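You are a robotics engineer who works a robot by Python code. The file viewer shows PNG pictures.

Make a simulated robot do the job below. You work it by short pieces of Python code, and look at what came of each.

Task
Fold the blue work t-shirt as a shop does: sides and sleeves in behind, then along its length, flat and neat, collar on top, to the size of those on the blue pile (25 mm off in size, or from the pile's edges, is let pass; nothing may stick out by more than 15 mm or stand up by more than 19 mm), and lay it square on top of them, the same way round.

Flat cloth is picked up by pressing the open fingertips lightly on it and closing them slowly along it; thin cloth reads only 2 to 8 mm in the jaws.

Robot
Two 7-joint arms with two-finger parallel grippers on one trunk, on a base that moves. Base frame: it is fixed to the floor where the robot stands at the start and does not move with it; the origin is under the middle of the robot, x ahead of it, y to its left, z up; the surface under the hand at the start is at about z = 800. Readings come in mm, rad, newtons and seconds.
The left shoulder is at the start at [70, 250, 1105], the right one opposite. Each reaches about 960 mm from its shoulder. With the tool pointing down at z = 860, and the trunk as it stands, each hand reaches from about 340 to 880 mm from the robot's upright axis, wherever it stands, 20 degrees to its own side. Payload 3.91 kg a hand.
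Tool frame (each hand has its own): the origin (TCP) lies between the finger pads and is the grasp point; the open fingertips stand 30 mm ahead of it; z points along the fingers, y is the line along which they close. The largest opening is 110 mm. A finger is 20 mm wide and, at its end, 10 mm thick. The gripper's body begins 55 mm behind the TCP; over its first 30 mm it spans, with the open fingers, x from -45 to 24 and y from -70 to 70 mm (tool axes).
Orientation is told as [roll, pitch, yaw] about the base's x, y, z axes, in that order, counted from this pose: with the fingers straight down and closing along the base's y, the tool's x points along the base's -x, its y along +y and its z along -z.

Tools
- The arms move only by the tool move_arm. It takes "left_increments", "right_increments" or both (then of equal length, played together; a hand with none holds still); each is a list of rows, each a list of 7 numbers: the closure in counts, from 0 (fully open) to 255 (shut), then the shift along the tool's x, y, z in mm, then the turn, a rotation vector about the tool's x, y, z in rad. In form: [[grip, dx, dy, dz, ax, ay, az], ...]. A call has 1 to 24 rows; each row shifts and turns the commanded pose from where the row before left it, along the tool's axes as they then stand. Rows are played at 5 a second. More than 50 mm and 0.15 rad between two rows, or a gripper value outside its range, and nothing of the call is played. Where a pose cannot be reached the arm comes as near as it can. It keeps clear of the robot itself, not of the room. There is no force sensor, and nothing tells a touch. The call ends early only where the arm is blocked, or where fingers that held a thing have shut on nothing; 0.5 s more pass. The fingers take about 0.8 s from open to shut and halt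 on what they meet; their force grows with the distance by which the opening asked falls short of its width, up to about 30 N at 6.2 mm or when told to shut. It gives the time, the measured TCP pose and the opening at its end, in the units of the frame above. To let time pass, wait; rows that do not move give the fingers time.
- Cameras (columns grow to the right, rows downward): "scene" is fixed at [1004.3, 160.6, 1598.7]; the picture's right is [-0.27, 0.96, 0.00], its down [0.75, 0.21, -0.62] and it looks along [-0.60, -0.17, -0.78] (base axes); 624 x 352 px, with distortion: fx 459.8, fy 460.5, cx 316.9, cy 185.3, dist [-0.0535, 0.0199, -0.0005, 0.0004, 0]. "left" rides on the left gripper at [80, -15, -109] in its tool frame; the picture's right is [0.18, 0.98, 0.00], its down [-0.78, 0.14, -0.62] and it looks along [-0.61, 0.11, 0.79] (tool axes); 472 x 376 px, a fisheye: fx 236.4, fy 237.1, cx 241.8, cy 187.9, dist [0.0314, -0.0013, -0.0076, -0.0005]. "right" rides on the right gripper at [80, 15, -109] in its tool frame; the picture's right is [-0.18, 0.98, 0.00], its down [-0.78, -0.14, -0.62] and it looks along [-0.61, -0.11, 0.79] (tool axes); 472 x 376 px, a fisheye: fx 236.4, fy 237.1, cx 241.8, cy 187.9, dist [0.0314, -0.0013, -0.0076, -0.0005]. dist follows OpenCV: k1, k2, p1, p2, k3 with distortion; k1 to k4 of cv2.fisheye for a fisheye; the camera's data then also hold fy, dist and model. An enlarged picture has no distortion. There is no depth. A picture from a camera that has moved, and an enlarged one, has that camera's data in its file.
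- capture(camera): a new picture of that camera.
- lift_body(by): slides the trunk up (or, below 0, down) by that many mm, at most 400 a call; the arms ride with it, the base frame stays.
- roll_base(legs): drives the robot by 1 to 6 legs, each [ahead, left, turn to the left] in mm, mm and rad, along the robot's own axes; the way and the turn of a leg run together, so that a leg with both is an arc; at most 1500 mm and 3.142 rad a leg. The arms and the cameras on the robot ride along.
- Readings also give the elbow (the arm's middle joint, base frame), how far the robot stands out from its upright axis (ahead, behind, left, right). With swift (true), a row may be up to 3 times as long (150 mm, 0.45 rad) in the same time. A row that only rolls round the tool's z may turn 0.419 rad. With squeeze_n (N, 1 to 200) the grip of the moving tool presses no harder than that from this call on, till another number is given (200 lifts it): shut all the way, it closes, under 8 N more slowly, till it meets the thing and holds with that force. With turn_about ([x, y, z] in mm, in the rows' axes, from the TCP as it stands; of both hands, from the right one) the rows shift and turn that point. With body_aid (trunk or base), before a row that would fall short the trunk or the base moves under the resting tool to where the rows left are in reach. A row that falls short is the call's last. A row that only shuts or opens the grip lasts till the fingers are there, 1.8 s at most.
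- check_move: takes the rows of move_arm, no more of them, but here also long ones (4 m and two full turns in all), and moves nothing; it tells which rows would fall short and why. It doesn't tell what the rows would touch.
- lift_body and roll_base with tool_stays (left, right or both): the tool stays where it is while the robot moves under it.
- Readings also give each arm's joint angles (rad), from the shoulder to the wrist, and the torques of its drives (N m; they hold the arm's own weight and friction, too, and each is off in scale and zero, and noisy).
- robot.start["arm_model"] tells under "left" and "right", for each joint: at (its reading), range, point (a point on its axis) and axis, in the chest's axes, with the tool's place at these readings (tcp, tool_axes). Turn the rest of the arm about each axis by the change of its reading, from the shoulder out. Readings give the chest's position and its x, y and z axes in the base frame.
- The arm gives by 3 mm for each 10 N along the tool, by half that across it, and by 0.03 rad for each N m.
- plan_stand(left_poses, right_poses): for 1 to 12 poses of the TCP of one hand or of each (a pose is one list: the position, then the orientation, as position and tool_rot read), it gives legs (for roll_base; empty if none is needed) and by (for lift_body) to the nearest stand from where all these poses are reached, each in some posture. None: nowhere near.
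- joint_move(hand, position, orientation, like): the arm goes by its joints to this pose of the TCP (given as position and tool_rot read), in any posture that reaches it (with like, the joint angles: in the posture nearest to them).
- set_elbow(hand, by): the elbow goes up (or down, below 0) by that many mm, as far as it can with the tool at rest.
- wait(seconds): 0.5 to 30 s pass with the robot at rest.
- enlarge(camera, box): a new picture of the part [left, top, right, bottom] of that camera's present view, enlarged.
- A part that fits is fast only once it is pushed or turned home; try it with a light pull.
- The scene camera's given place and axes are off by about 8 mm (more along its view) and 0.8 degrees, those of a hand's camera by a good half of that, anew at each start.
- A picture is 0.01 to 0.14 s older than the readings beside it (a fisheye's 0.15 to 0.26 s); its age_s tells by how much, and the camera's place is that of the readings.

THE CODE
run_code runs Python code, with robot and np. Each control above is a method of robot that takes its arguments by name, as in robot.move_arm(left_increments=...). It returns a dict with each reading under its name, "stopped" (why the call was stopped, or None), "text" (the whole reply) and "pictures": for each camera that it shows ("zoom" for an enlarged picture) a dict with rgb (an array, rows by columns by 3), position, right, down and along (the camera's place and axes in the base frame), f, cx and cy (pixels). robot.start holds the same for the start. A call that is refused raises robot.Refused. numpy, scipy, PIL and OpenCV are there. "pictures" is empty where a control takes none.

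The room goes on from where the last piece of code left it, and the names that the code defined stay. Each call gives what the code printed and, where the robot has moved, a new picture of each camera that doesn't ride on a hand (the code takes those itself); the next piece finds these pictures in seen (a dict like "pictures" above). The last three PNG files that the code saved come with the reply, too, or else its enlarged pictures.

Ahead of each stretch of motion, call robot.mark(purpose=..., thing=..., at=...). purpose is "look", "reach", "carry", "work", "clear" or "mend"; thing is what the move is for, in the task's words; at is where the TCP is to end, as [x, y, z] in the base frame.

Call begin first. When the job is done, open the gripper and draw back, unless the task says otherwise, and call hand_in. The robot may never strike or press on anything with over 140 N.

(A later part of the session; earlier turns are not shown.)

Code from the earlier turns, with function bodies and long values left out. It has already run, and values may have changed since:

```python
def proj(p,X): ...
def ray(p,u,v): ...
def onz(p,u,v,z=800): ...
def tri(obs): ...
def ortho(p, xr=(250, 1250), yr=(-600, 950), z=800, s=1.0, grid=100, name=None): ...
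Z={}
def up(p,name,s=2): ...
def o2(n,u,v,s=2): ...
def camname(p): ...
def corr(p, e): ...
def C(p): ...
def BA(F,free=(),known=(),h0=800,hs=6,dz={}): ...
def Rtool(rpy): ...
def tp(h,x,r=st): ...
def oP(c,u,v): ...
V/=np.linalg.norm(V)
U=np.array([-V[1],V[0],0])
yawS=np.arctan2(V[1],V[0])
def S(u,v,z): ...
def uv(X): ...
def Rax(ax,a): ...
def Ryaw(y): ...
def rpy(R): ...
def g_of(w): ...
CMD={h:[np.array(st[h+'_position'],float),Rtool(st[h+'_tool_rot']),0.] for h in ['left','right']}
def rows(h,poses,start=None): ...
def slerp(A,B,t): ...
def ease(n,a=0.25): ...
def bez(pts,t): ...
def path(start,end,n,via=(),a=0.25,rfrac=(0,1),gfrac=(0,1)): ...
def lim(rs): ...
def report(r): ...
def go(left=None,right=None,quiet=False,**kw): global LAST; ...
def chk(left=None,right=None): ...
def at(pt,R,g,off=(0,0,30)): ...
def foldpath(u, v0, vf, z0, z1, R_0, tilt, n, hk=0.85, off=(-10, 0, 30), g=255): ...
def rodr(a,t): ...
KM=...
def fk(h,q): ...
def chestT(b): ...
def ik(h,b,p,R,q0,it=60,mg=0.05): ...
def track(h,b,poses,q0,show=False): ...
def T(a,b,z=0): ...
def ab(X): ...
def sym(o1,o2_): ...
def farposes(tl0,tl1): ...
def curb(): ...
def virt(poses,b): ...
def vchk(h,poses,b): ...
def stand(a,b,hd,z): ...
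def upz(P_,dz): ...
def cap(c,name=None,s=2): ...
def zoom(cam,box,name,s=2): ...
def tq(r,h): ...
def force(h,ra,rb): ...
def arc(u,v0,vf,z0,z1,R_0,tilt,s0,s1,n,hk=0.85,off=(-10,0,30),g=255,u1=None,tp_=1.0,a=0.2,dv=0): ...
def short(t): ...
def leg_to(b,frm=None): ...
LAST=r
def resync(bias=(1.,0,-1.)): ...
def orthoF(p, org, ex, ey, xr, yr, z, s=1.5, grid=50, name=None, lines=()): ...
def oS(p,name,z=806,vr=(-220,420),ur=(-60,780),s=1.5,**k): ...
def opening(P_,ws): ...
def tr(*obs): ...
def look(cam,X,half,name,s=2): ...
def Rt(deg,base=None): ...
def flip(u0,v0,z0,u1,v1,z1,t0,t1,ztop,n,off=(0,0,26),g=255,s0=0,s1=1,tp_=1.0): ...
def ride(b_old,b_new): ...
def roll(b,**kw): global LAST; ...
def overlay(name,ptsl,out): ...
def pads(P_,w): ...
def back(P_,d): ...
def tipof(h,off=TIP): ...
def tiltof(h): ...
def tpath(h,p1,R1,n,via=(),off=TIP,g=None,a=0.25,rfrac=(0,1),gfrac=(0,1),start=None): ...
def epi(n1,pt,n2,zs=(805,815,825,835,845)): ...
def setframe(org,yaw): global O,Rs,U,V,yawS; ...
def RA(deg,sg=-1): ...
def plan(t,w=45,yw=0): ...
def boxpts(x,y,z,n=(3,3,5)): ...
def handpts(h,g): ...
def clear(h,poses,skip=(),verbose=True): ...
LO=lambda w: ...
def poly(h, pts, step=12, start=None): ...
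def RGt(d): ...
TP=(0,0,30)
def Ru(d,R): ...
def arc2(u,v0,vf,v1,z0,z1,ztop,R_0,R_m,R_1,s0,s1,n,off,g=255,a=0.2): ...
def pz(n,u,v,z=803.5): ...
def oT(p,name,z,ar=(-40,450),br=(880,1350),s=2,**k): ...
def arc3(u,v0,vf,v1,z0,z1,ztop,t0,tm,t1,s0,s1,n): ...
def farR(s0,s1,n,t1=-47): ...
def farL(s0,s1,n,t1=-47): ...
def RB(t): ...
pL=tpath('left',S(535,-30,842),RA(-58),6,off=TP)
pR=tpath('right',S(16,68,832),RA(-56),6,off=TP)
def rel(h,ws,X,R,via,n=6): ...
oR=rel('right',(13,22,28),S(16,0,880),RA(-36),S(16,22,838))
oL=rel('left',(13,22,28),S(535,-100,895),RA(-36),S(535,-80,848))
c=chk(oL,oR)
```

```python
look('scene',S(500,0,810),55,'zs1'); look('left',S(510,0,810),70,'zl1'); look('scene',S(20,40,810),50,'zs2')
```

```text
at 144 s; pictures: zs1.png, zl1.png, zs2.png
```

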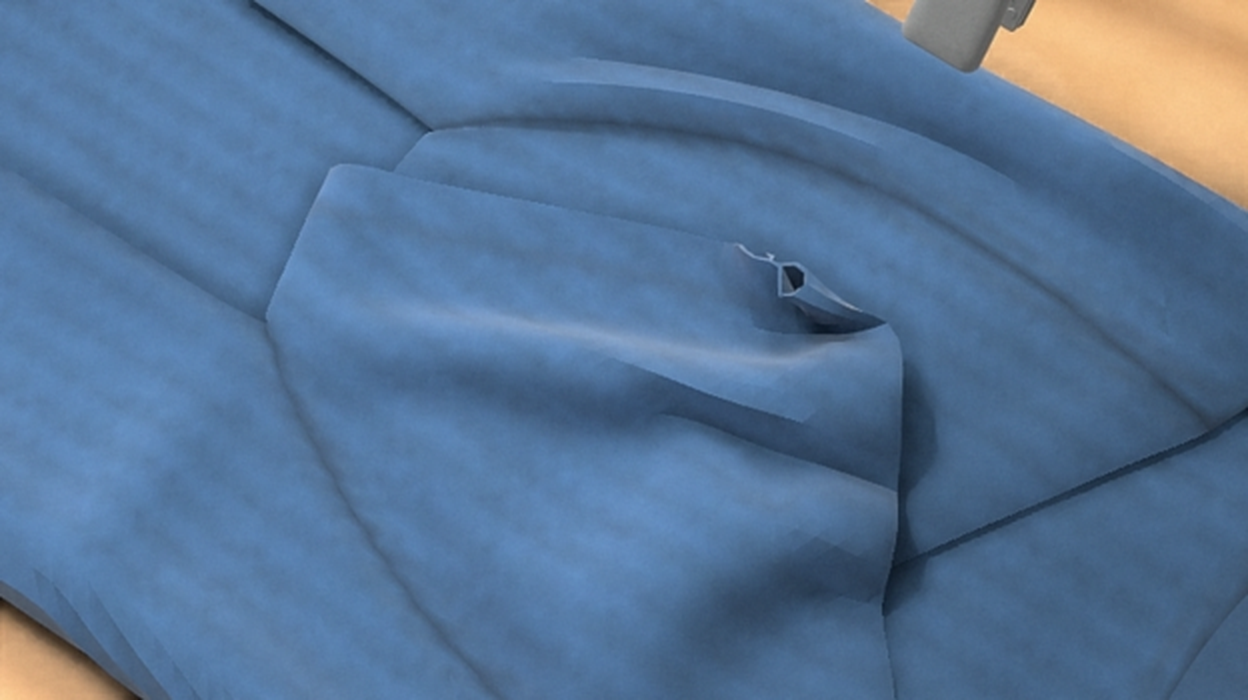

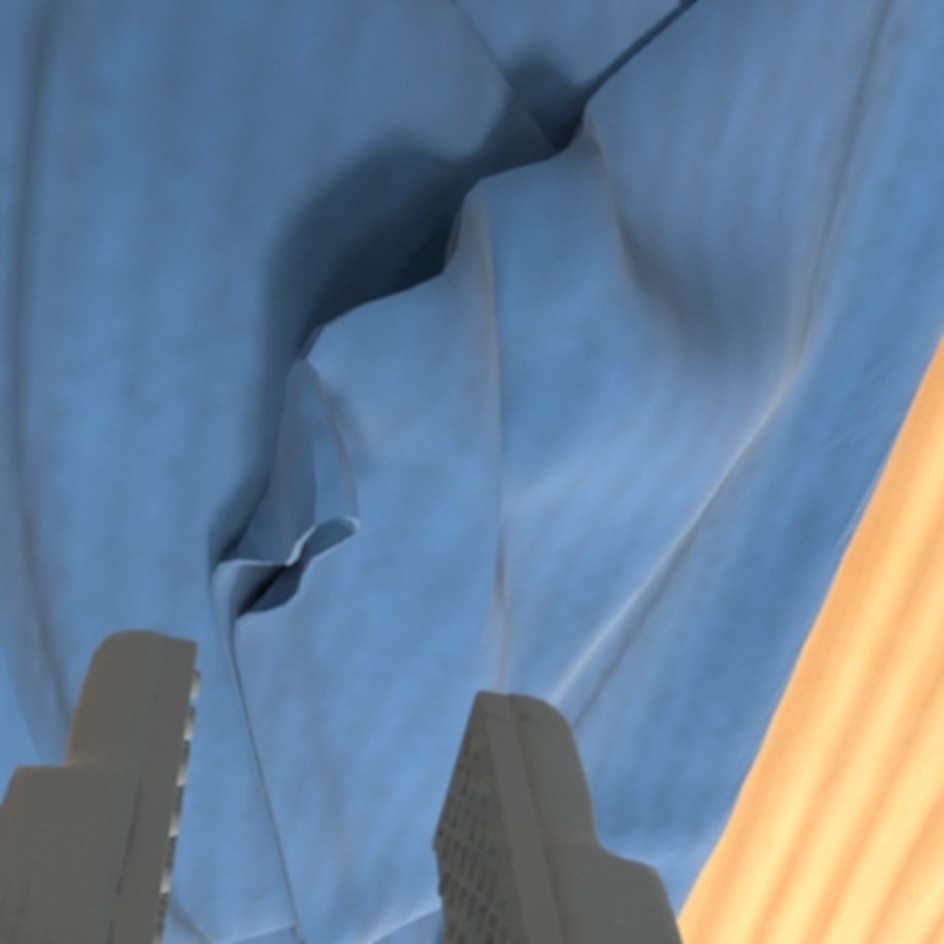

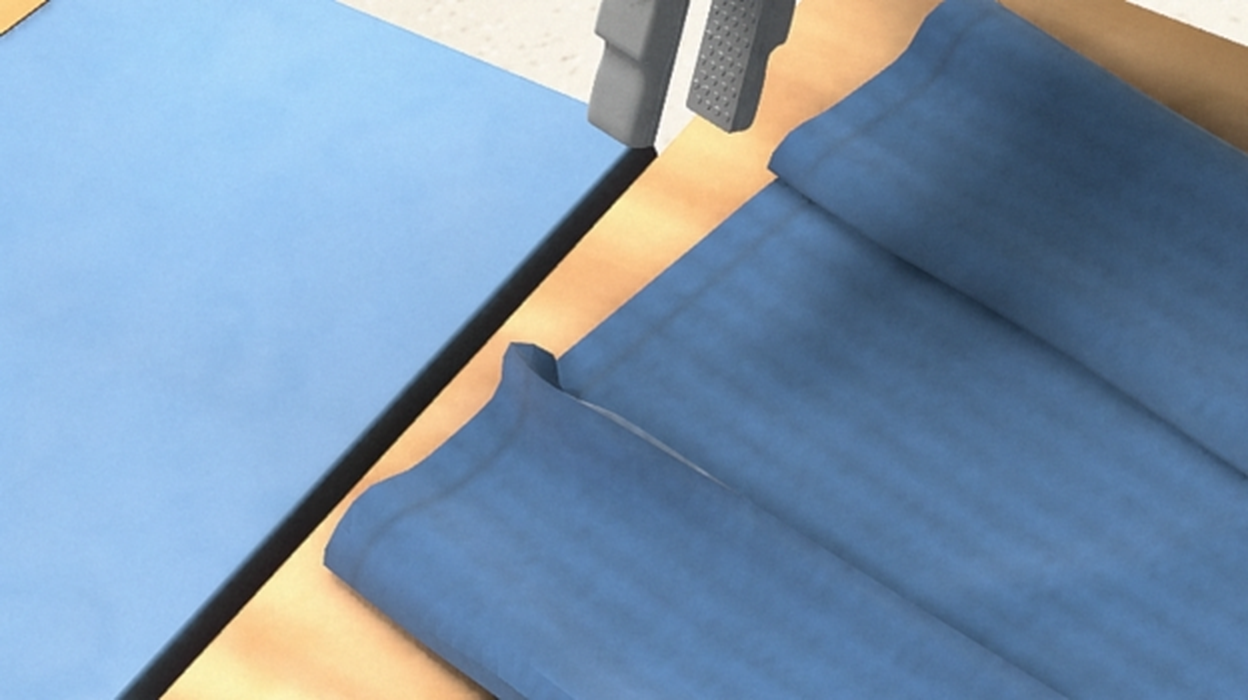

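```python
look('right',S(20,60,810),70,'zr2'); oS(Z['s36'],'o36',z=806,vr=(-220,220))
```

```text
Traceback (most recent call last):
  File "code80", line 2, in <module>
    look('right',S(20,60,810),70,'zr2'); oS(Z['s36'],'o36',z=806,vr=(-220,220))
                                         ~~^^^^^^^^^^^^^^^^^^^^^^^^^^^^^^^^^^^^
  File "code23", line 16, in oS
    def oS(p,name,z=806,vr=(-220,420),ur=(-60,780),s=1.5,**k): return orthoF(p,O,V,U,vr,ur,z,s,name=name,**k)
                                                                      ~~~~~~^^^^^^^^^^^^^^^^^^^^^^^^^^^^^^^^^
  File "code23", line 14, in orthoF
    if name: I.save(name)
             ~~~~~~^^^^^^
ValueError: unknown file extension:
at 144 s; pictures: zr2.png
```

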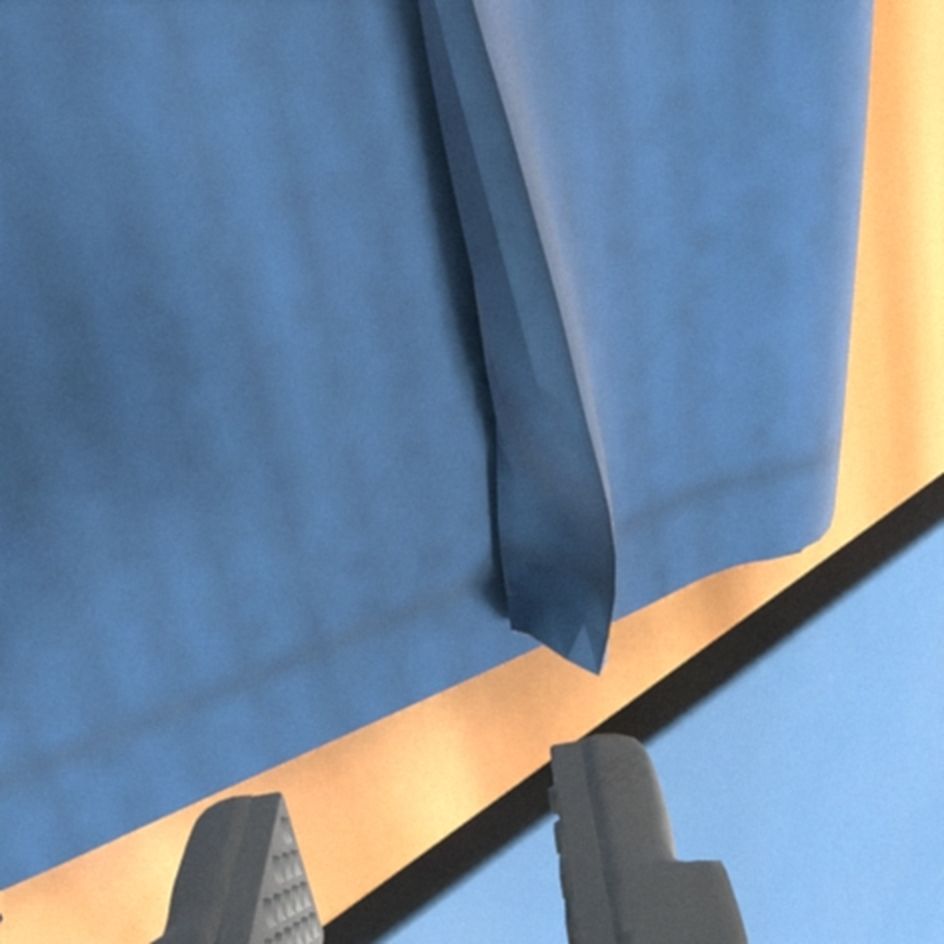

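```python
print('hem ridge top',tr(o2('zs2',512,343),o2('zr2',599,674)))
print('hem seam corner',tr(o2('zs2',557,360),o2('zr2',511,628)))
print('far hem corner',tr(o2('zs2',324,560),o2('zr2',829,527)))
print('sleeve corner',tr(o2('zs1',886,323),o2('zl1',305,358)))
print('sleeve ridge end',tr(o2('zs1',897,493),o2('zl1',470,192)))
print('sleeve ridge2 end',tr(o2('zs1',884,603),o2('zl1',586,104)))
print('curl',tr(o2('zs1',782,295),o2('zl1',358,522)))
print('curl2',tr(o2('zs1',736,244),o2('zl1',217,566)))
oS(Z['s36'],'o36.png',z=806,vr=(-220,220))
```

```text
hem ridge top (array([  1.3,  66.1, 830.6]), array([2.2, 2.2]))
hem seam corner (array([  8.9,  58.6, 818.8]), array([1.4, 1.4]))
far hem corner (array([ -1.7, 146.5, 807.8]), array([3.8, 3.8]))
sleeve corner (array([548.4, -52.2, 821.2]), array([0.4, 0.4]))
sleeve ridge end (array([572.3, -17.4, 811.5]), array([1.6, 1.6]))
sleeve ridge2 end (array([584.9,   8.1, 807. ]), array([0.6, 0.6]))
curl (array([523.3, -39.8, 827.5]), array([0.1, 0.1]))
curl2 (array([504.5, -53. , 808.2]), array([2.9, 2.9]))
at 144 s; pictures: o36.png
```

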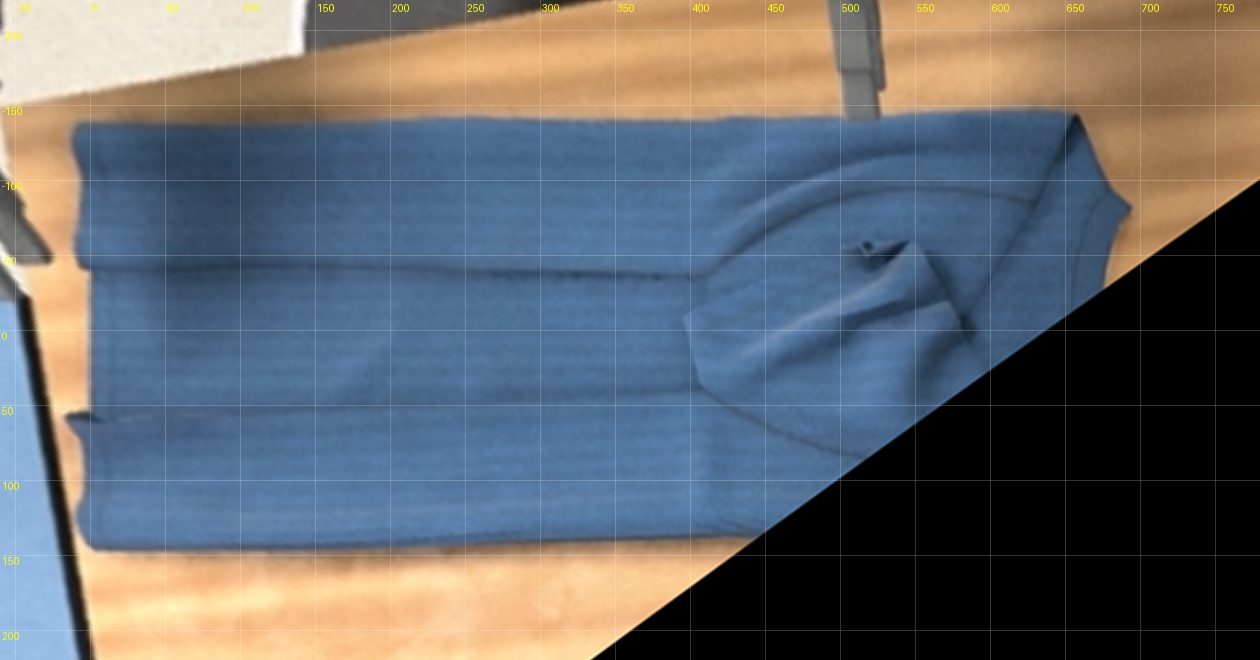

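```python
R36=RA(-36)
print(R36, V)
LC=(0,-10,30) if (R36@np.array([0,-10,0]))[2]<0 else (0,10,30)
print(LC)
def stroke(h,u0,pts,n0=7):
    a=tpath(h,S(*pts[0]),R36,n0,via=[S(u0,pts[0][1]+4,872)],off=LC,g=255)
    b=[at(S(*p),R36,255,LC) for p in pts[1:]]
    return a+b
pr=stroke('right',12,[(12,86,815),(12,80,810),(12,73,809),(12,66,808.5),(12,60,807),(12,56,804),(12,55,802.5),(12,55,802.5)])
pl=stroke('left',524,[(523,-26,820),(523,-34,815),(522,-42,813),(521,-50,812),(520,-57,810),(520,-62,807),(520,-63,805),(520,-63,805)])
print(lim(rows('right',pr)),lim(rows('left',pl)))
clear('right',pr); clear('left',pl); chk(pl,pr)
for p in pr[:8]: print(uv(p[0]+p[1]@np.array(LC,float)))
```

```text
[[ 0.3  0.8  0.6]
 [ 0.9 -0.3 -0.2]
 [-0.   0.6 -0.8]] [ 0.9 -0.3  0. ]
(0, -10, 30)
(np.float64(21.5), np.float64(0.0)) (np.float64(20.3), np.float64(0.0))
right clear: {'finger/table': (0.6, 12), 'finger/side': (32.0, 7), 'body/table': (33.8, 12), 'body/side': (37.6, 13)}
left clear: {'finger/table': (3.1, 12), 'body/table': (36.3, 12)}
every row is in reach
[ 15.6   1.3 873.8]
[ 14.7  22.7 871.8]
[ 13.9  43.7 867.3]
[ 13.   63.4 858.9]
[ 12.4  79.1 844.5]
[ 12.   85.9 824.4]
[ 12.  86. 815.]
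[ 12.  80. 810.]
at 144 s; pictures: scene
```

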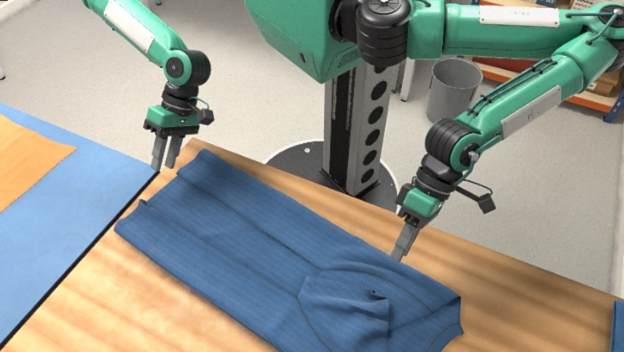

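```python
robot.mark(purpose='work',thing='blue t-shirt: smooth the raised hem corner and sleeve tip',at=[float(x) for x in pr[-1][0]])
ur_=tpath('right',S(14,10,868),R36,5,via=[S(12,52,850)],off=LC,start=pr[-1],g=g_of(20))
ul_=tpath('left',S(500,-85,880),R36,5,via=[S(520,-66,850)],off=LC,start=pl[-1],g=g_of(20))
r=go(pl+ul_,pr+ur_)
look('right',S(20,60,810),70,'zr3'); look('left',S(510,-20,810),80,'zl3'); cap('scene','s37')
```

```text
left pos [566.1 156.9 910.8] err [-0.4 -0.1  0.7] roterr(mrad) [-3.4 -0.6  1.1] grip 20.7 elbow [220.1, 472.1, 1133.1]
    q [1.422, 2.187, -1.63, 2.487, 1.058, -0.885, -0.817] tq [-4.71, 2.19, 8.54, 0.37, -0.14, 0.06, -0.16]
right pos [ 489.7 -332.1  898.6] err [-0.3  0.1  0.5] roterr(mrad) [ 1.3 -2.3 -0.9] grip 20.0 elbow [207.1, -603.0, 1161.9]
    q [1.735, 0.173, -1.862, 1.93, -2.173, 1.264, 0.101] tq [18.1, 0.0, 6.84, -0.93, -0.39, 0.07, 0.19]
clock 148.4 stopped None base [1.5, -94.1, -0.616] chest [3.3, -91.6, 1102.3]
at 148 s; pictures: scene, zr3.png, zl3.png, s37.png
```

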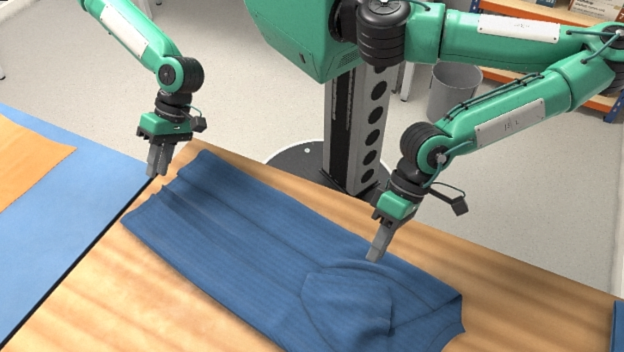

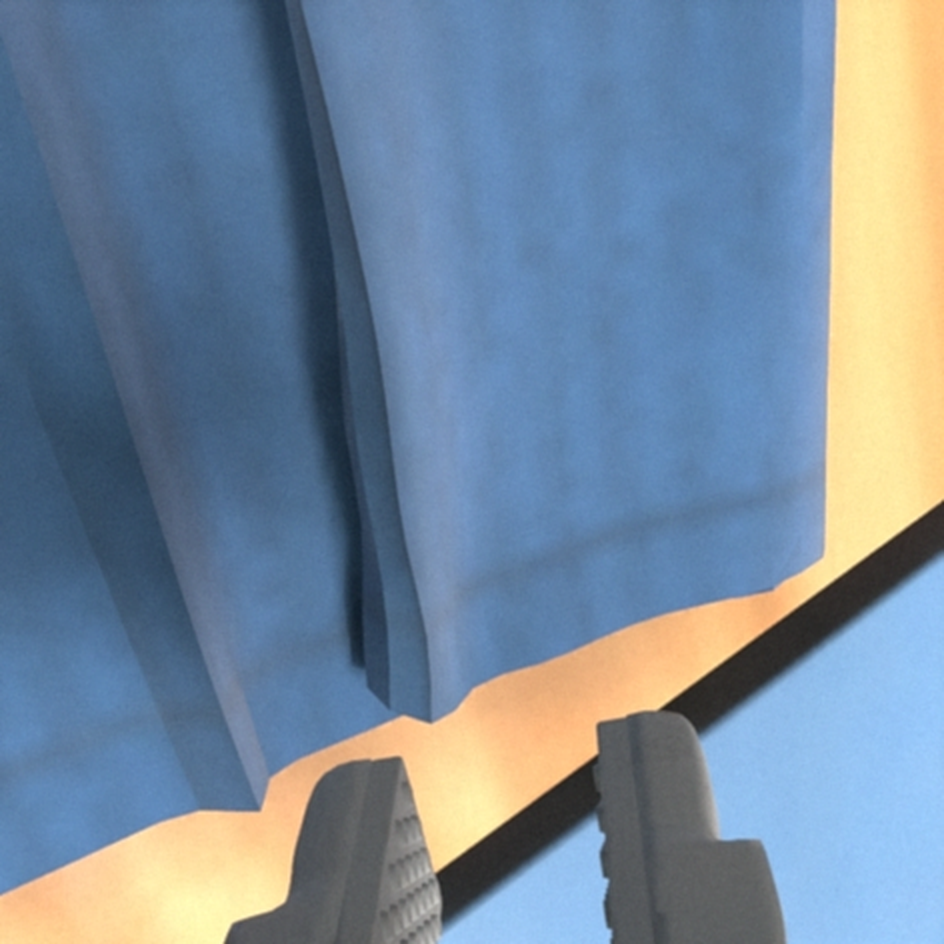

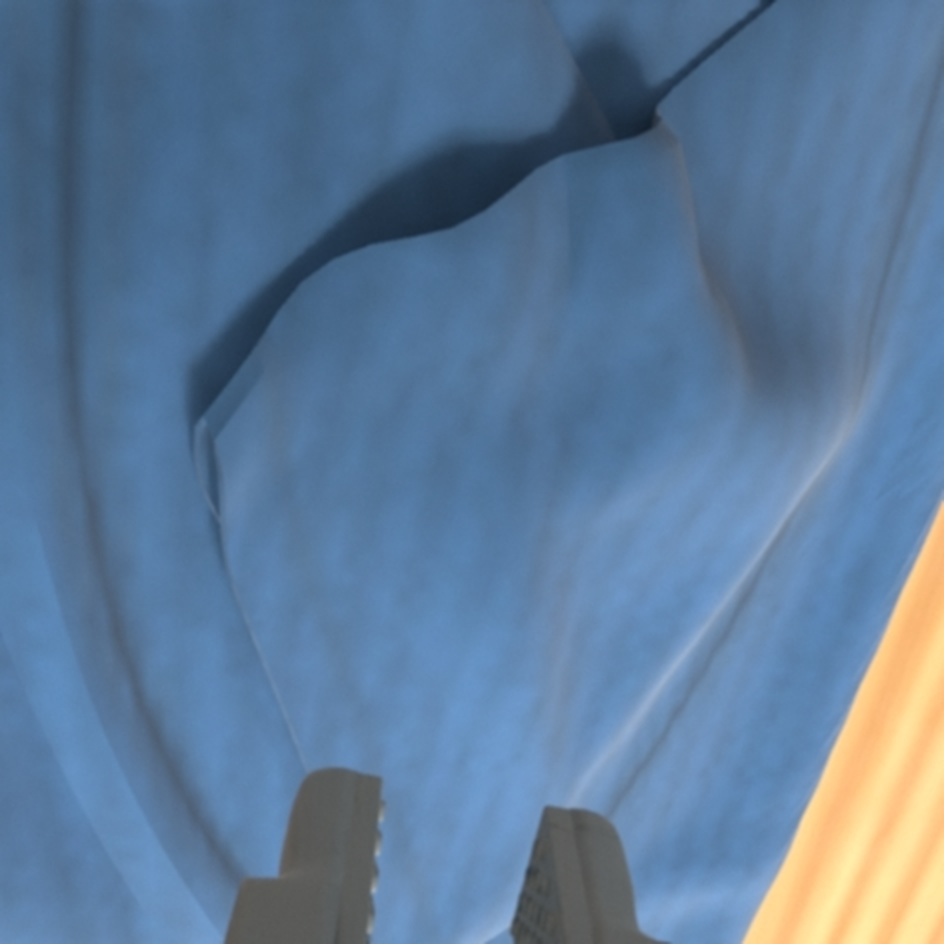

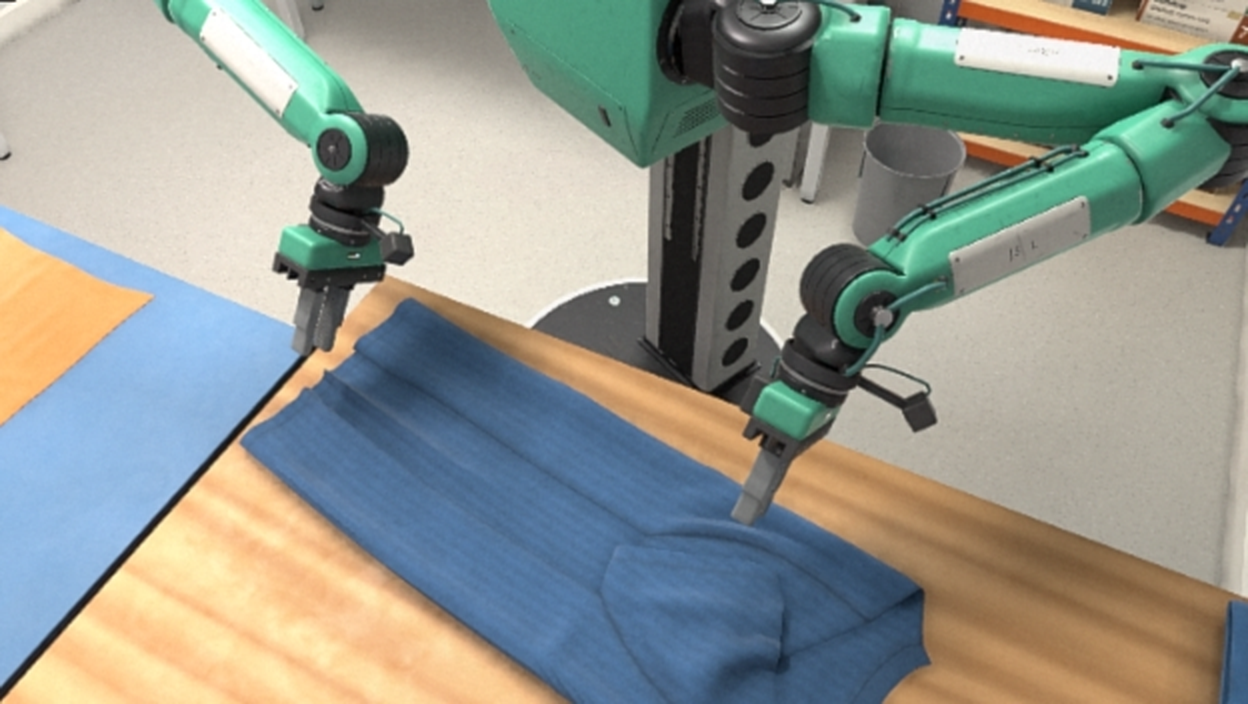

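```python
look('scene',S(20,20,810),60,'zs3'); oS(Z['s37'],'o37.png',z=806,vr=(-220,220)); cap('right','r37')
```

```text
at 148 s; pictures: zs3.png, o37.png, r37.png
```

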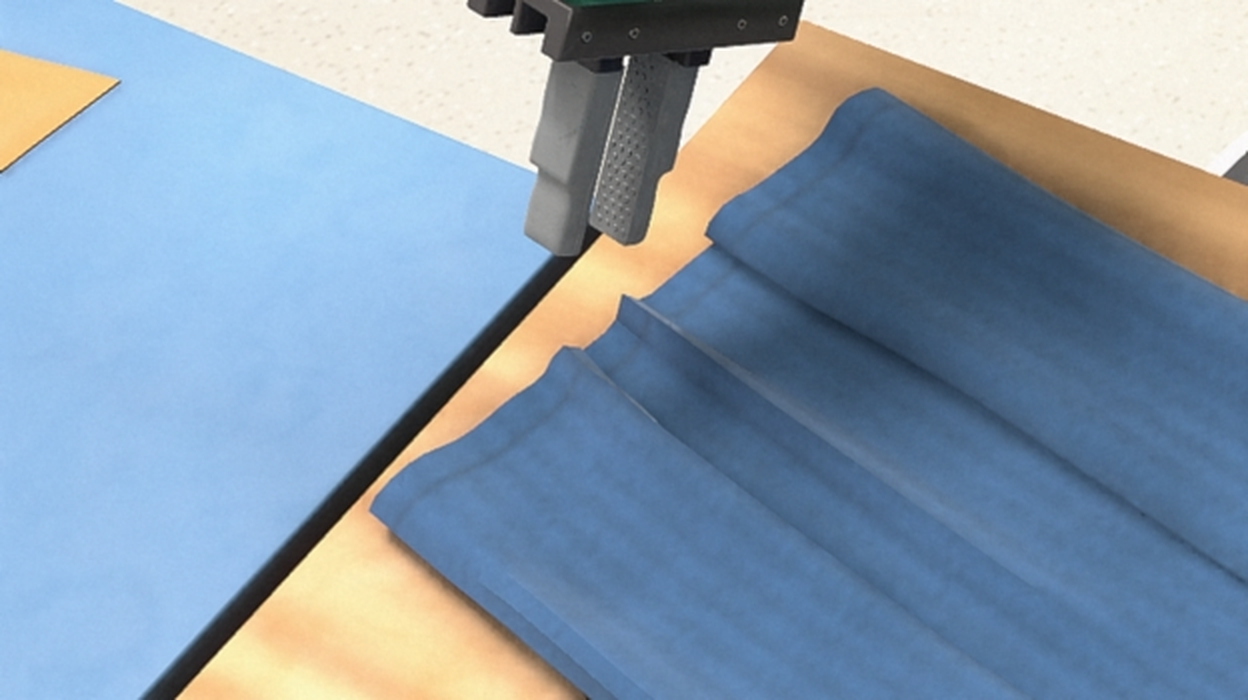

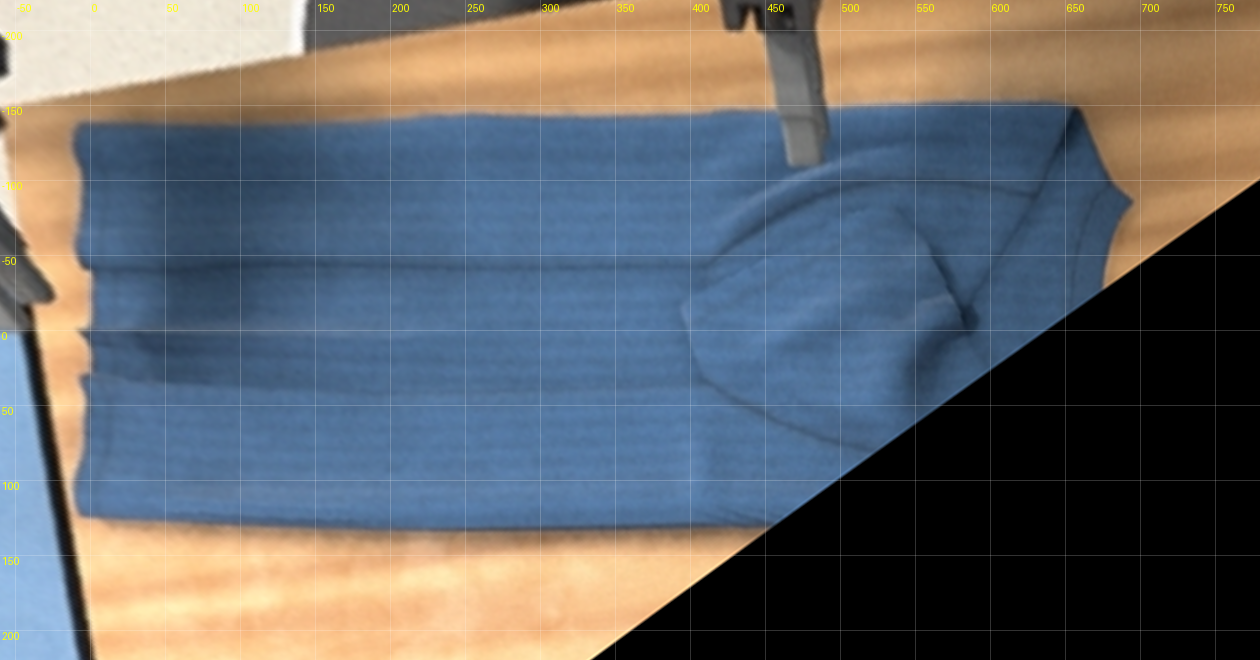

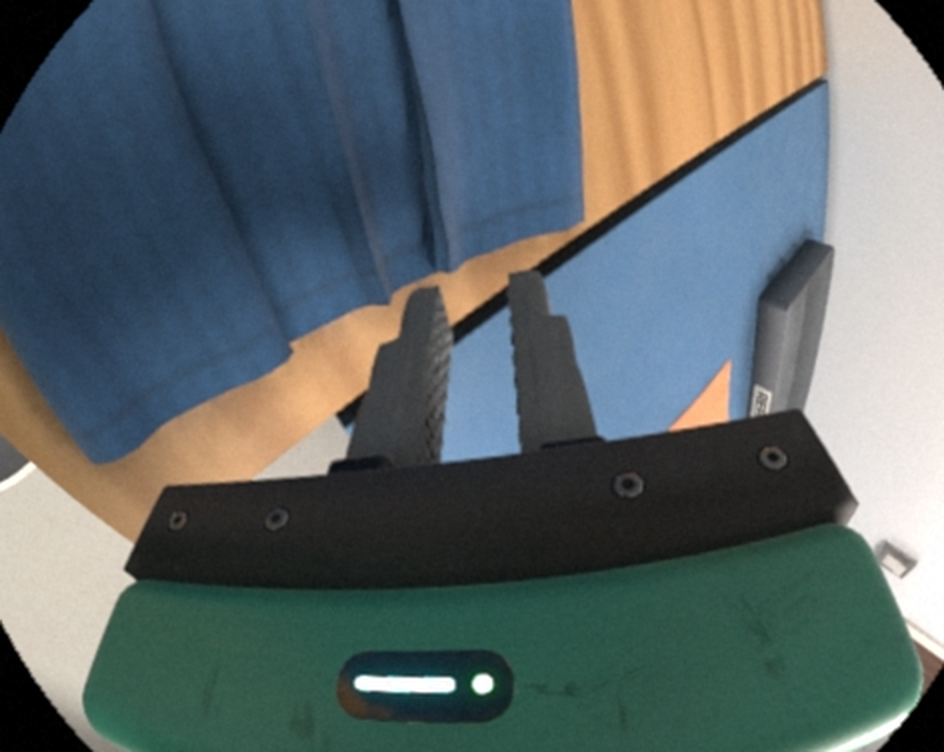

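```python
cap('left','l37'); oS(Z['l37'],'ol37.png',z=805,vr=(-220,220),ur=(350,780),s=2)
oS(Z['r37'],'or37.png',z=805,vr=(-220,220),ur=(-80,350),s=2)
m=robot.start['arm_model']
for h in ['left','right']: print(h,[np.round(j['range'],2).tolist() for j in (m[h]['joints'] if 'joints' in m[h] else [])], m[h].keys() if isinstance(m[h],dict) else type(m[h]))
```

```text
left [] dict_keys(['at', 'range', 'point', 'axis', 'slides', 'tcp', 'tool_axes'])
right [] dict_keys(['at', 'range', 'point', 'axis', 'slides', 'tcp', 'tool_axes'])
at 148 s; pictures: l37.png, ol37.png, or37.png
```

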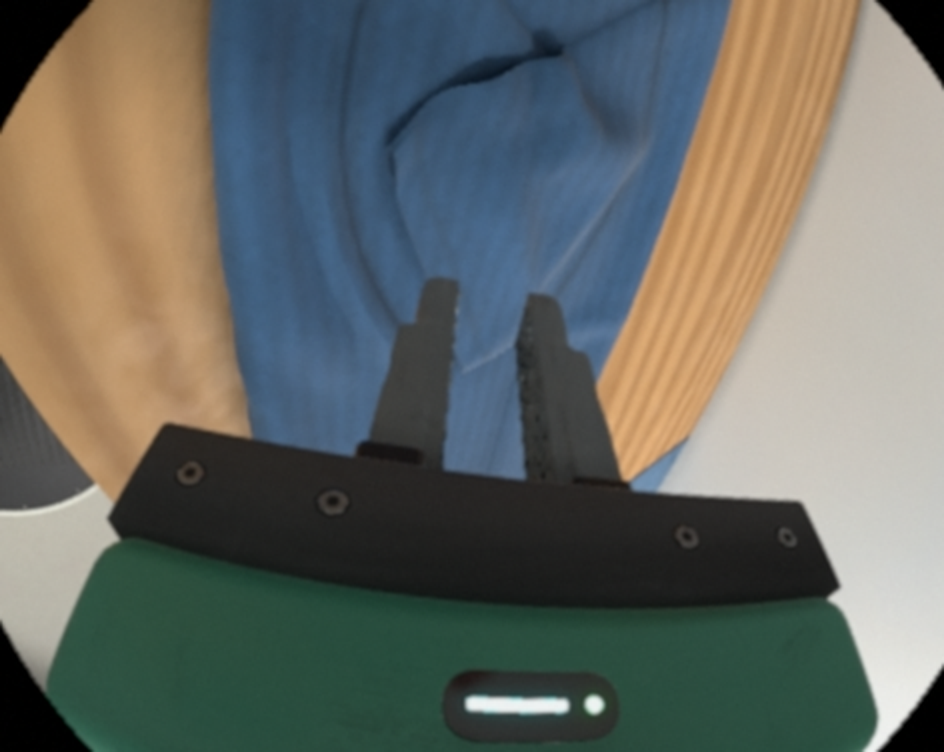

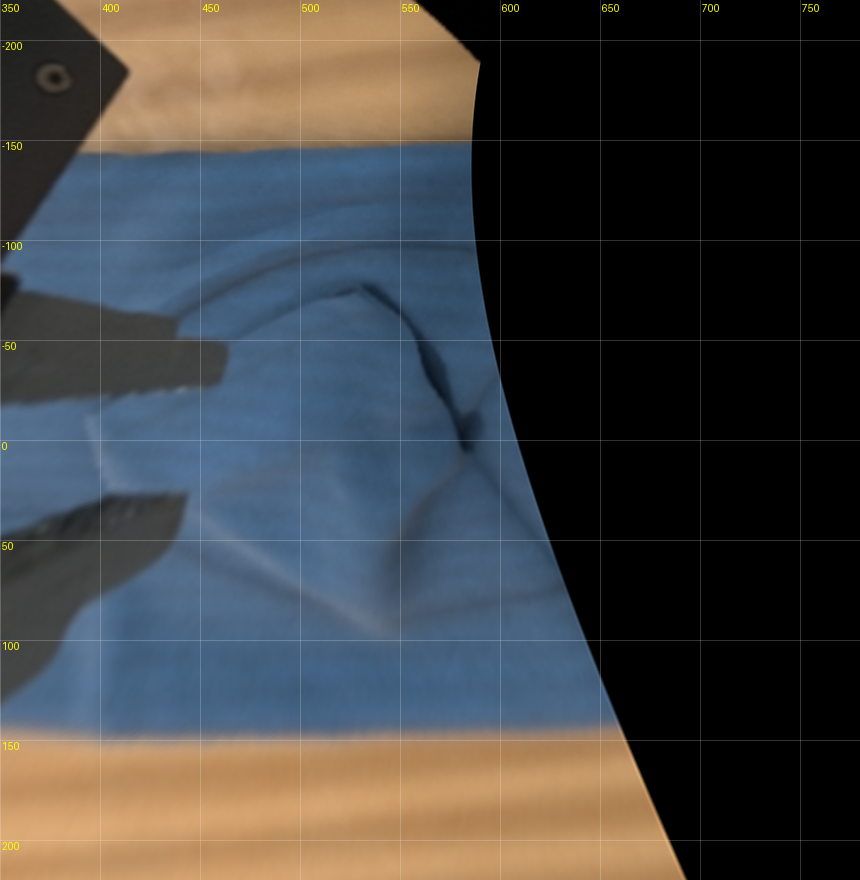

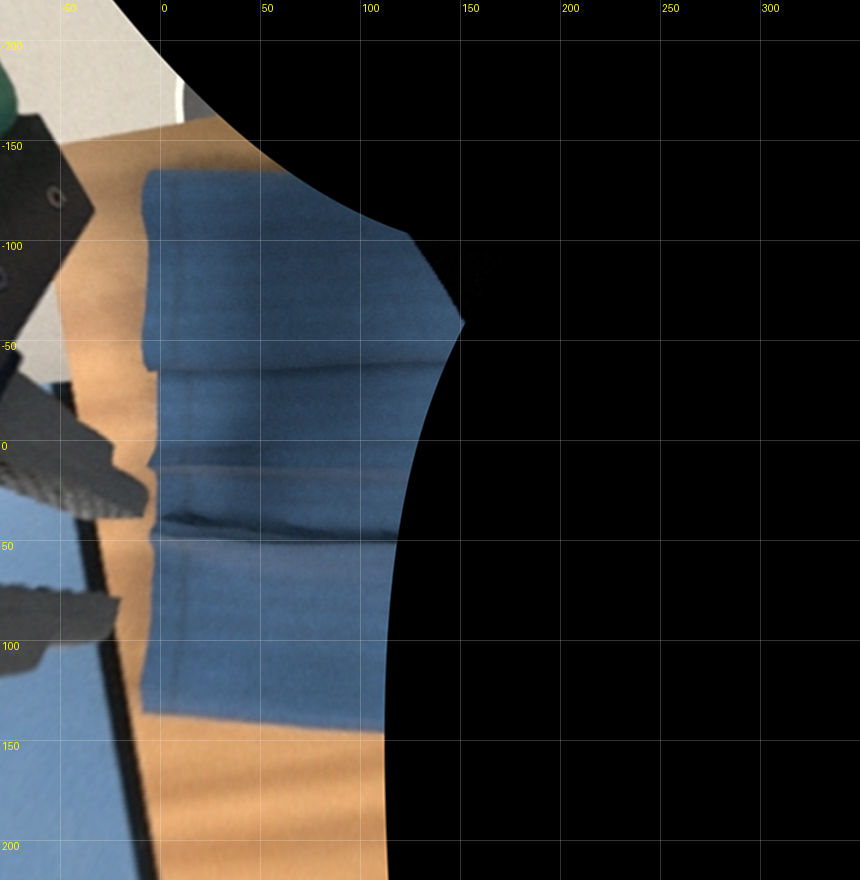

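```python
print('far corner',tr(o2('zs3',370,510),o2('zr3',823,555)))
print('far 2',tr(o2('zs3',407,466),o2('zr3',700,600)))
print('pleat',tr(o2('zs3',623,294),o2('zr3',260,810)))
print('hook',tr(o2('zs3',563,347),o2('zr3',431,722)))
print('near corner',tr(o2('zs3',874,87),o2('r37',82,452)))
print('near seam',tr(o2('zs3',706,234),o2('r37',292,351)))
for h in ['left','right']: print(KM[h]['rg'])
def RC(t,side=0): return Rax(V,np.radians(t))@Ryaw(yawS+side*np.pi)
print(RC(30)[:,2]@U, RC(0)[:,0]@V, RC(0,1)[:,0]@V)
```

```text
far corner (array([ -2.1, 126.1, 814.1]), array([2.6, 2.6]))
far 2 (array([ -6.6, 103.7, 808.5]), array([1.1, 1.1]))
pleat (array([  3.5,   6.6, 822.3]), array([2.3, 2.3]))
hook (array([  3.8,  36.9, 821.2]), array([2.1, 2.1]))
near corner (array([  13.6, -123.8,  830.2]), array([0.1, 0.1]))
near seam (array([  0.8, -36.4, 814.2]), array([2., 2.]))
[[-1.2  3. ]
 [-0.4  2.6]
 [-2.6  2.6]
 [ 0.   2.5]
 [-2.9  2.9]
 [-2.   2. ]
 [-3.   3. ]]
[[-1.2  3. ]
 [-0.4  2.6]
 [-2.6  2.6]
 [ 0.   2.5]
 [-2.9  2.9]
 [-2.   2. ]
 [-3.   3. ]]
0.5 -1.0 1.0000000000000002
at 148 s; pictures: none, as the robot has not moved
```

```python
import itertools,time
HP=[(15,805,0),(29,855,0),(60,905,0),(96,955,0),(134,1005,0),(190,1055,0),(260,1080,-3),(335,1090,-8),(427,1075,-15),(510,1005,-27),(590,905,-40),(626,855,-47),(655,826,-50)]
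def hp(h,side,idx=None):
    v0,v1=(113,117) if h=='left' else (-125,-137)
    P_=[at(S(u,v0+(v1-v0)*u/655,z),RC(t,side),255,TP) for u,z,t in HP]
    return P_ if idx is None else [P_[i] for i in idx]
def segd(a0,a1,b0,b1):
    s=np.linspace(0,1,9); A=a0+np.outer(s,a1-a0); B=b0+np.outer(s,b1-b0)
    return np.linalg.norm(A[:,None]-B[None],axis=2).min()
def armd(El,Er,Pl,Pr):
    out=[]
    for el,er,pl_,pr_ in zip(El,Er,Pl,Pr):
        L=[el[1],el[3],el[5],pl_[0]]; Rr=[er[1],er[3],er[5],pr_[0]]
        out.append(min(segd(L[i],L[i+1],Rr[j],Rr[j+1]) for i in range(3) for j in range(3)))
    return np.array(out)
qL=np.array(LAST['left_joint angles']); qR=np.array(LAST['right_joint angles'])
seeds={'left':[qL,np.array([1.2,0.5,-1.5,1.6,1.5,-1.0,0]),np.array([0.8,0.5,-0.5,1.6,0.5,-1.0,0]),np.array([1.2,0.5,-1.5,1.6,-1.5,1.0,0])],'right':[qR,np.array([0.8,0.5,-0.5,1.6,0.5,-1.0,0]),np.array([1.2,0.5,-1.5,1.6,1.5,-1.0,0])]}
print(robot.start['left_joint angles'],robot.start['right_joint angles'])
t0=time.time()
for st in [(-359,201,-35.3,1103),(-330,400,-35,1103),(-320,500,-45,1150),(-320,600,-55,1150),(-320,700,-55,1150)]:
    b=stand(*st)
    for h in ['left','right']:
        for side in (0,1):
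            res=[]
            for q0 in seeds[h][:1]:
                q=q0; errs=[]
                for p,R,g in hp(h,side):
                    q,ep,er,ps=ik(h,b,p,R,q); errs.append(int(ep+200*er))
                print(st,h,side,errs,np.round(q,2).tolist())
print(time.time()-t0)
```

```text
[1.988, 0.822, -1.696, 1.723, 1.871, -1.707, 0.899] [2.299, 0.963, -1.773, 2.072, -1.026, 1.719, -2.032]
(-359, 201, -35.3, 1103) left 0 [0, 0, 0, 0, 0, 0, 0, 0, 0, 0, 0, 0, 0] [1.13, 1.26, -1.39, 0.49, 2.47, -1.81, -0.53]
(-359, 201, -35.3, 1103) left 1 [0, 0, 0, 0, 0, 0, 0, 0, 0, 0, 42, 88, 120] [0.23, 1.04, 0.44, 1.1, 1.65, -1.96, -2.95]
(-359, 201, -35.3, 1103) right 0 [0, 0, 0, 0, 0, 0, 59, 232, 426, 403, 806, 893, 612] [1.07, -0.35, -1.62, 1.59, -2.1, 1.96, -1.47]
(-359, 201, -35.3, 1103) right 1 [0, 0, 0, 0, 0, 0, 59, 227, 349, 612, 790, 688, 613] [1.05, -0.35, -1.64, 1.61, -2.08, 1.96, 1.69]
(-330, 400, -35, 1103) left 0 [0, 0, 0, 0, 0, 0, 0, 0, 0, 0, 0, 0, 0] [0.79, 1.39, -0.99, 1.3, 2.39, -1.33, -0.08]
(-330, 400, -35, 1103) left 1 [0, 0, 0, 0, 0, 0, 0, 0, 0, 0, 0, 0, 5] [0.36, 0.78, 0.35, 1.31, 1.51, -1.96, -2.95]
(-330, 400, -35, 1103) right 0 [0, 0, 0, 0, 0, 0, 0, 0, 77, 305, 307, 376, 414] [1.17, -0.35, -1.52, 1.38, -1.96, 1.96, -1.71]
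(-330, 400, -35, 1103) right 1 [0, 0, 0, 0, 0, 0, 0, 0, 82, 296, 307, 377, 414] [1.17, -0.35, -1.52, 1.38, -1.96, 1.96, 1.43]
(-320, 500, -45, 1150) left 0 [0, 0, 0, 0, 0, 0, 0, 0, 0, 0, 0, 0, 0] [0.73, 1.56, -1.22, 1.5, 2.62, -1.0, -0.18]
(-320, 500, -45, 1150) left 1 [0, 0, 0, 0, 0, 0, 0, 0, 0, 0, 0, 26, 57] [2.23, 1.73, -2.52, 1.67, 2.25, -1.01, -2.95]
(-320, 500, -45, 1150) right 0 [0, 0, 0, 0, 0, 0, 0, 0, 21, 146, 273, 338, 373] [0.96, -0.35, -1.57, 1.43, -2.27, 1.96, -1.89]
(-320, 500, -45, 1150) right 1 [0, 0, 0, 0, 0, 0, 0, 0, 20, 146, 273, 338, 373] [0.96, -0.35, -1.58, 1.43, -2.26, 1.96, 1.25]
(-320, 600, -55, 1150) left 0 [33, 8, 19, 46, 71, 103, 150, 199, 250, 287, 275, 245, 222] [1.05, 0.86, 2.52, 0.08, -1.31, -1.93, -0.54]
(-320, 600, -55, 1150) left 1 [33, 119, 19, 46, 71, 103, 151, 199, 250, 289, 305, 302, 294] [1.1, 0.86, -0.5, 0.08, 1.68, -1.92, -2.95]
(-320, 600, -55, 1150) right 0 [0, 0, 0, 0, 0, 0, 0, 0, 0, 119, 242, 304, 336] [0.92, -0.35, -1.6, 1.49, -2.43, 1.96, -2.08]
(-320, 600, -55, 1150) right 1 [0, 0, 0, 0, 0, 0, 0, 0, 0, 119, 242, 304, 336] [0.92, -0.35, -1.6, 1.49, -2.43, 1.96, 1.06]
(-320, 700, -55, 1150) left 0 [115, 98, 69, 40, 42, 21, 74, 131, 197, 254, 265, 247, 230] [1.1, 0.76, -1.62, 0.08, 2.81, -1.77, -0.36]
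(-320, 700, -55, 1150) left 1 [123, 105, 77, 48, 18, 0, 0, 0, 0, 0, 0, 0, 0] [0.07, 1.49, -0.47, 1.68, 2.38, -0.74, -2.95]
(-320, 700, -55, 1150) right 0 [4, 0, 0, 0, 0, 0, 0, 0, 0, 27, 150, 208, 242] [1.18, -0.35, -1.74, 1.56, -2.21, 1.96, -1.93]
(-320, 700, -55, 1150) right 1 [0, 0, 0, 0, 0, 0, 0, 0, 0, 27, 150, 208, 242] [1.18, -0.35, -1.74, 1.56, -2.21, 1.96, 1.21]
3.156207799911499
at 148 s; pictures: none, as the robot has not moved
```

```python
rng=np.random.default_rng(0)
def anyik(h,b,P_,n=8):
    rg=KM[h]['rg']; best=(1e9,None,None)
    for k in range(n):
        q0=seeds[h][k] if k<len(seeds[h]) else rg[:,0]+(rg[:,1]-rg[:,0])*(0.2+0.6*rng.random(7))
        q,ep,er,ps=ik(h,b,P_[0],P_[1],q0,it=40); e=ep+200*er
        if e<best[0]: best=(e,q,ps)
        if e<1: break
    return best
t0=time.time()
for hd in (-20,-40,-60):
    for bb in (500,600,700,800,900):
        b=stand(-310,bb,hd,1130); out=[]
        for h in ['right','left']:
            for i in (0,7,12):
                e,q,ps=anyik(h,b,hp(h,0,[i])[0],6); out.append(int(e))
                if h=='right' and i==12: qq=q
        print(hd,bb,out,np.round(qq,2).tolist())
print(time.time()-t0)
```

```text
-20 500 [0, 0, 196, 183, 0, 0] [1.4, -0.35, -1.75, 1.3, -1.6, 1.96, -1.45]
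-20 600 [0, 0, 103, 303, 0, 0] [1.5, -0.35, -1.88, 1.3, -1.48, 1.96, -1.48]
-20 700 [0, 0, 16, 399, 42, 0] [1.59, -0.35, -2.04, 1.32, -1.37, 1.96, -1.52]
-20 800 [0, 0, 0, 455, 133, 0] [1.69, -0.19, -2.14, 1.53, -1.35, 1.86, -1.52]
-20 900 [0, 0, 0, 638, 230, 0] [1.74, 0.02, -2.21, 1.72, -1.43, 1.8, -1.54]
-40 500 [0, 0, 338, 1, 0, 0] [1.15, -0.35, -1.61, 1.46, -2.01, 1.96, -1.72]
-40 600 [0, 0, 240, 96, 0, 0] [1.33, -0.35, -1.73, 1.5, -1.85, 1.96, -1.64]
-40 700 [0, 0, 148, 198, 0, 0] [1.45, -0.35, -1.82, 1.47, -1.75, 1.96, -1.67]
-40 800 [0, 0, 62, 300, 9, 0] [1.54, -0.35, -1.94, 1.43, -1.67, 1.96, -1.73]
-40 900 [0, 0, 0, 400, 91, 0] [1.7, -0.35, -2.14, 1.42, -1.53, 1.84, -1.79]
-60 500 [0, 0, 378, 0, 0, 0] [-0.41, -0.35, -1.55, 1.69, -1.31, -1.96, 0.12]
-60 600 [0, 0, 328, 0, 0, 0] [-0.1, -0.35, -1.62, 1.5, -1.08, -1.96, 0.34]
-60 700 [0, 0, 262, 85, 0, 0] [0.05, -0.35, -1.44, 1.62, -0.95, -1.96, 0.16]
-60 800 [0, 0, 185, 179, 0, 0] [1.32, -0.35, -1.77, 1.57, -2.13, 1.96, -2.0]
-60 900 [25, 0, 104, 275, 1, 0] [1.41, -0.35, -1.83, 1.47, -2.08, 1.96, -2.06]
4.098201274871826
at 148 s; pictures: none, as the robot has not moved
```

```python
def wr(h,b,P_,q0):
    q,ep,er,ps=ik(h,b,P_[0],P_[1],q0,it=40); return ep+200*er,q,ps
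qRe=np.array([1.59,-0.3,-2.04,1.32,-1.37,1.9,-1.52]); qLe=np.array([0.9,1.0,-1.2,1.4,2.3,-1.2,-0.2])
res=[]
t0=time.time()
for a_ in (-300,-360,-420):
  for hd in (-30,-20,-10,0,10):
    for bb in (500,550,600,650,700,750,800):
      for cz in (1103,1200):
        b=stand(a_,bb,hd,cz)
        e1,q1,_=wr('right',b,at(S(655,-137,826),RC(-47),255,TP),qRe)
        if e1>60: continue
        e2,q2,_=wr('left',b,at(S(350,100,810),RC(0),255,TP),qLe)
        if e2>60: continue
        e3,q3,_=wr('left',b,at(S(430,116,1060),RC(-15),255,TP),qLe)
        res.append((e1+e2,a_,bb,hd,cz,int(e1),int(e2),int(e3),np.round(q1,2).tolist(),np.round(q2,2).tolist()))
res.sort(key=lambda x:x[0])
for r_ in res[:25]: print(r_[1:])
print(time.time()-t0)
```

```text
(-300, 750, -30, 1103, 23, 0, 0, [1.63, -0.35, -1.95, 1.42, -1.45, 1.96, -1.58], [1.46, -0.35, -1.61, 0.42, 1.53, -1.48, 0.95])
(-300, 600, -10, 1103, 19, 8, 0, [1.63, -0.35, -1.98, 1.25, -1.25, 1.96, -1.42], [1.46, -0.35, -1.63, 0.75, 1.52, -1.47, 0.94])
(-300, 700, -20, 1103, 0, 36, 0, [1.65, -0.35, -2.0, 1.36, -1.32, 1.96, -1.49], [1.49, -0.35, -1.71, 0.6, 1.62, -1.43, 1.0])
(-300, 500, 0, 1103, 37, 0, 0, [1.6, -0.35, -1.97, 1.1, -1.2, 1.96, -1.38], [1.48, -0.34, -1.66, 0.86, 1.55, -1.47, 0.86])
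(-300, 750, -30, 1200, 24, 14, 0, [1.38, -0.35, -1.99, 1.31, -1.69, 1.96, -1.6], [1.31, -0.35, -1.57, 0.39, 1.39, -1.36, 0.93])
(-300, 650, -20, 1103, 43, 0, 0, [1.61, -0.35, -1.92, 1.35, -1.37, 1.96, -1.47], [1.48, -0.25, -1.67, 0.76, 1.57, -1.46, 1.02])
(-300, 650, -20, 1200, 45, 0, 0, [1.36, -0.35, -1.95, 1.24, -1.61, 1.96, -1.5], [1.34, -0.31, -1.71, 0.62, 1.5, -1.35, 0.95])
(-300, 700, -20, 1200, 2, 48, 0, [1.4, -0.35, -2.03, 1.24, -1.55, 1.96, -1.51], [1.34, -0.35, -1.74, 0.56, 1.52, -1.32, 0.99])
(-300, 800, -30, 1103, 0, 51, 0, [1.68, -0.31, -2.02, 1.47, -1.42, 1.93, -1.6], [1.49, -0.35, -1.73, 0.45, 1.65, -1.39, 1.02])
(-300, 500, 0, 1200, 41, 10, 0, [1.35, -0.35, -1.93, 0.99, -1.46, 1.96, -1.41], [1.21, -0.35, -1.49, 0.78, 1.19, -1.47, 0.8])
(-300, 600, -10, 1200, 21, 33, 0, [1.38, -0.35, -1.98, 1.14, -1.49, 1.96, -1.44], [1.33, -0.35, -1.73, 0.68, 1.49, -1.34, 0.93])
(-360, 650, -20, 1103, 55, 12, 0, [1.6, -0.35, -1.93, 1.2, -1.45, 1.96, -1.63], [1.45, -0.35, -1.57, 0.43, 1.49, -1.47, 0.79])
(-360, 700, -20, 1103, 12, 57, 0, [1.64, -0.35, -2.02, 1.2, -1.39, 1.96, -1.66], [1.4, -0.35, -1.35, 0.49, 1.24, -1.48, 0.86])
(-360, 750, -30, 1103, 39, 33, 0, [1.61, -0.35, -1.94, 1.26, -1.55, 1.96, -1.74], [1.46, -0.35, -1.57, 0.29, 1.5, -1.44, 0.82])
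(-360, 600, -10, 1103, 28, 57, 0, [1.62, -0.35, -2.01, 1.1, -1.31, 1.96, -1.58], [1.39, -0.35, -1.41, 0.58, 1.29, -1.51, 0.82])
(-360, 650, -20, 1200, 57, 28, 0, [1.34, -0.35, -1.91, 1.09, -1.72, 1.96, -1.66], [1.28, -0.35, -1.42, 0.39, 1.23, -1.38, 0.77])
(-360, 500, 0, 1103, 45, 58, 0, [1.6, -0.35, -2.02, 0.96, -1.25, 1.96, -1.54], [1.38, -0.35, -1.41, 0.66, 1.28, -1.53, 0.74])
4.117538213729858
at 148 s; pictures: none, as the robot has not moved
```

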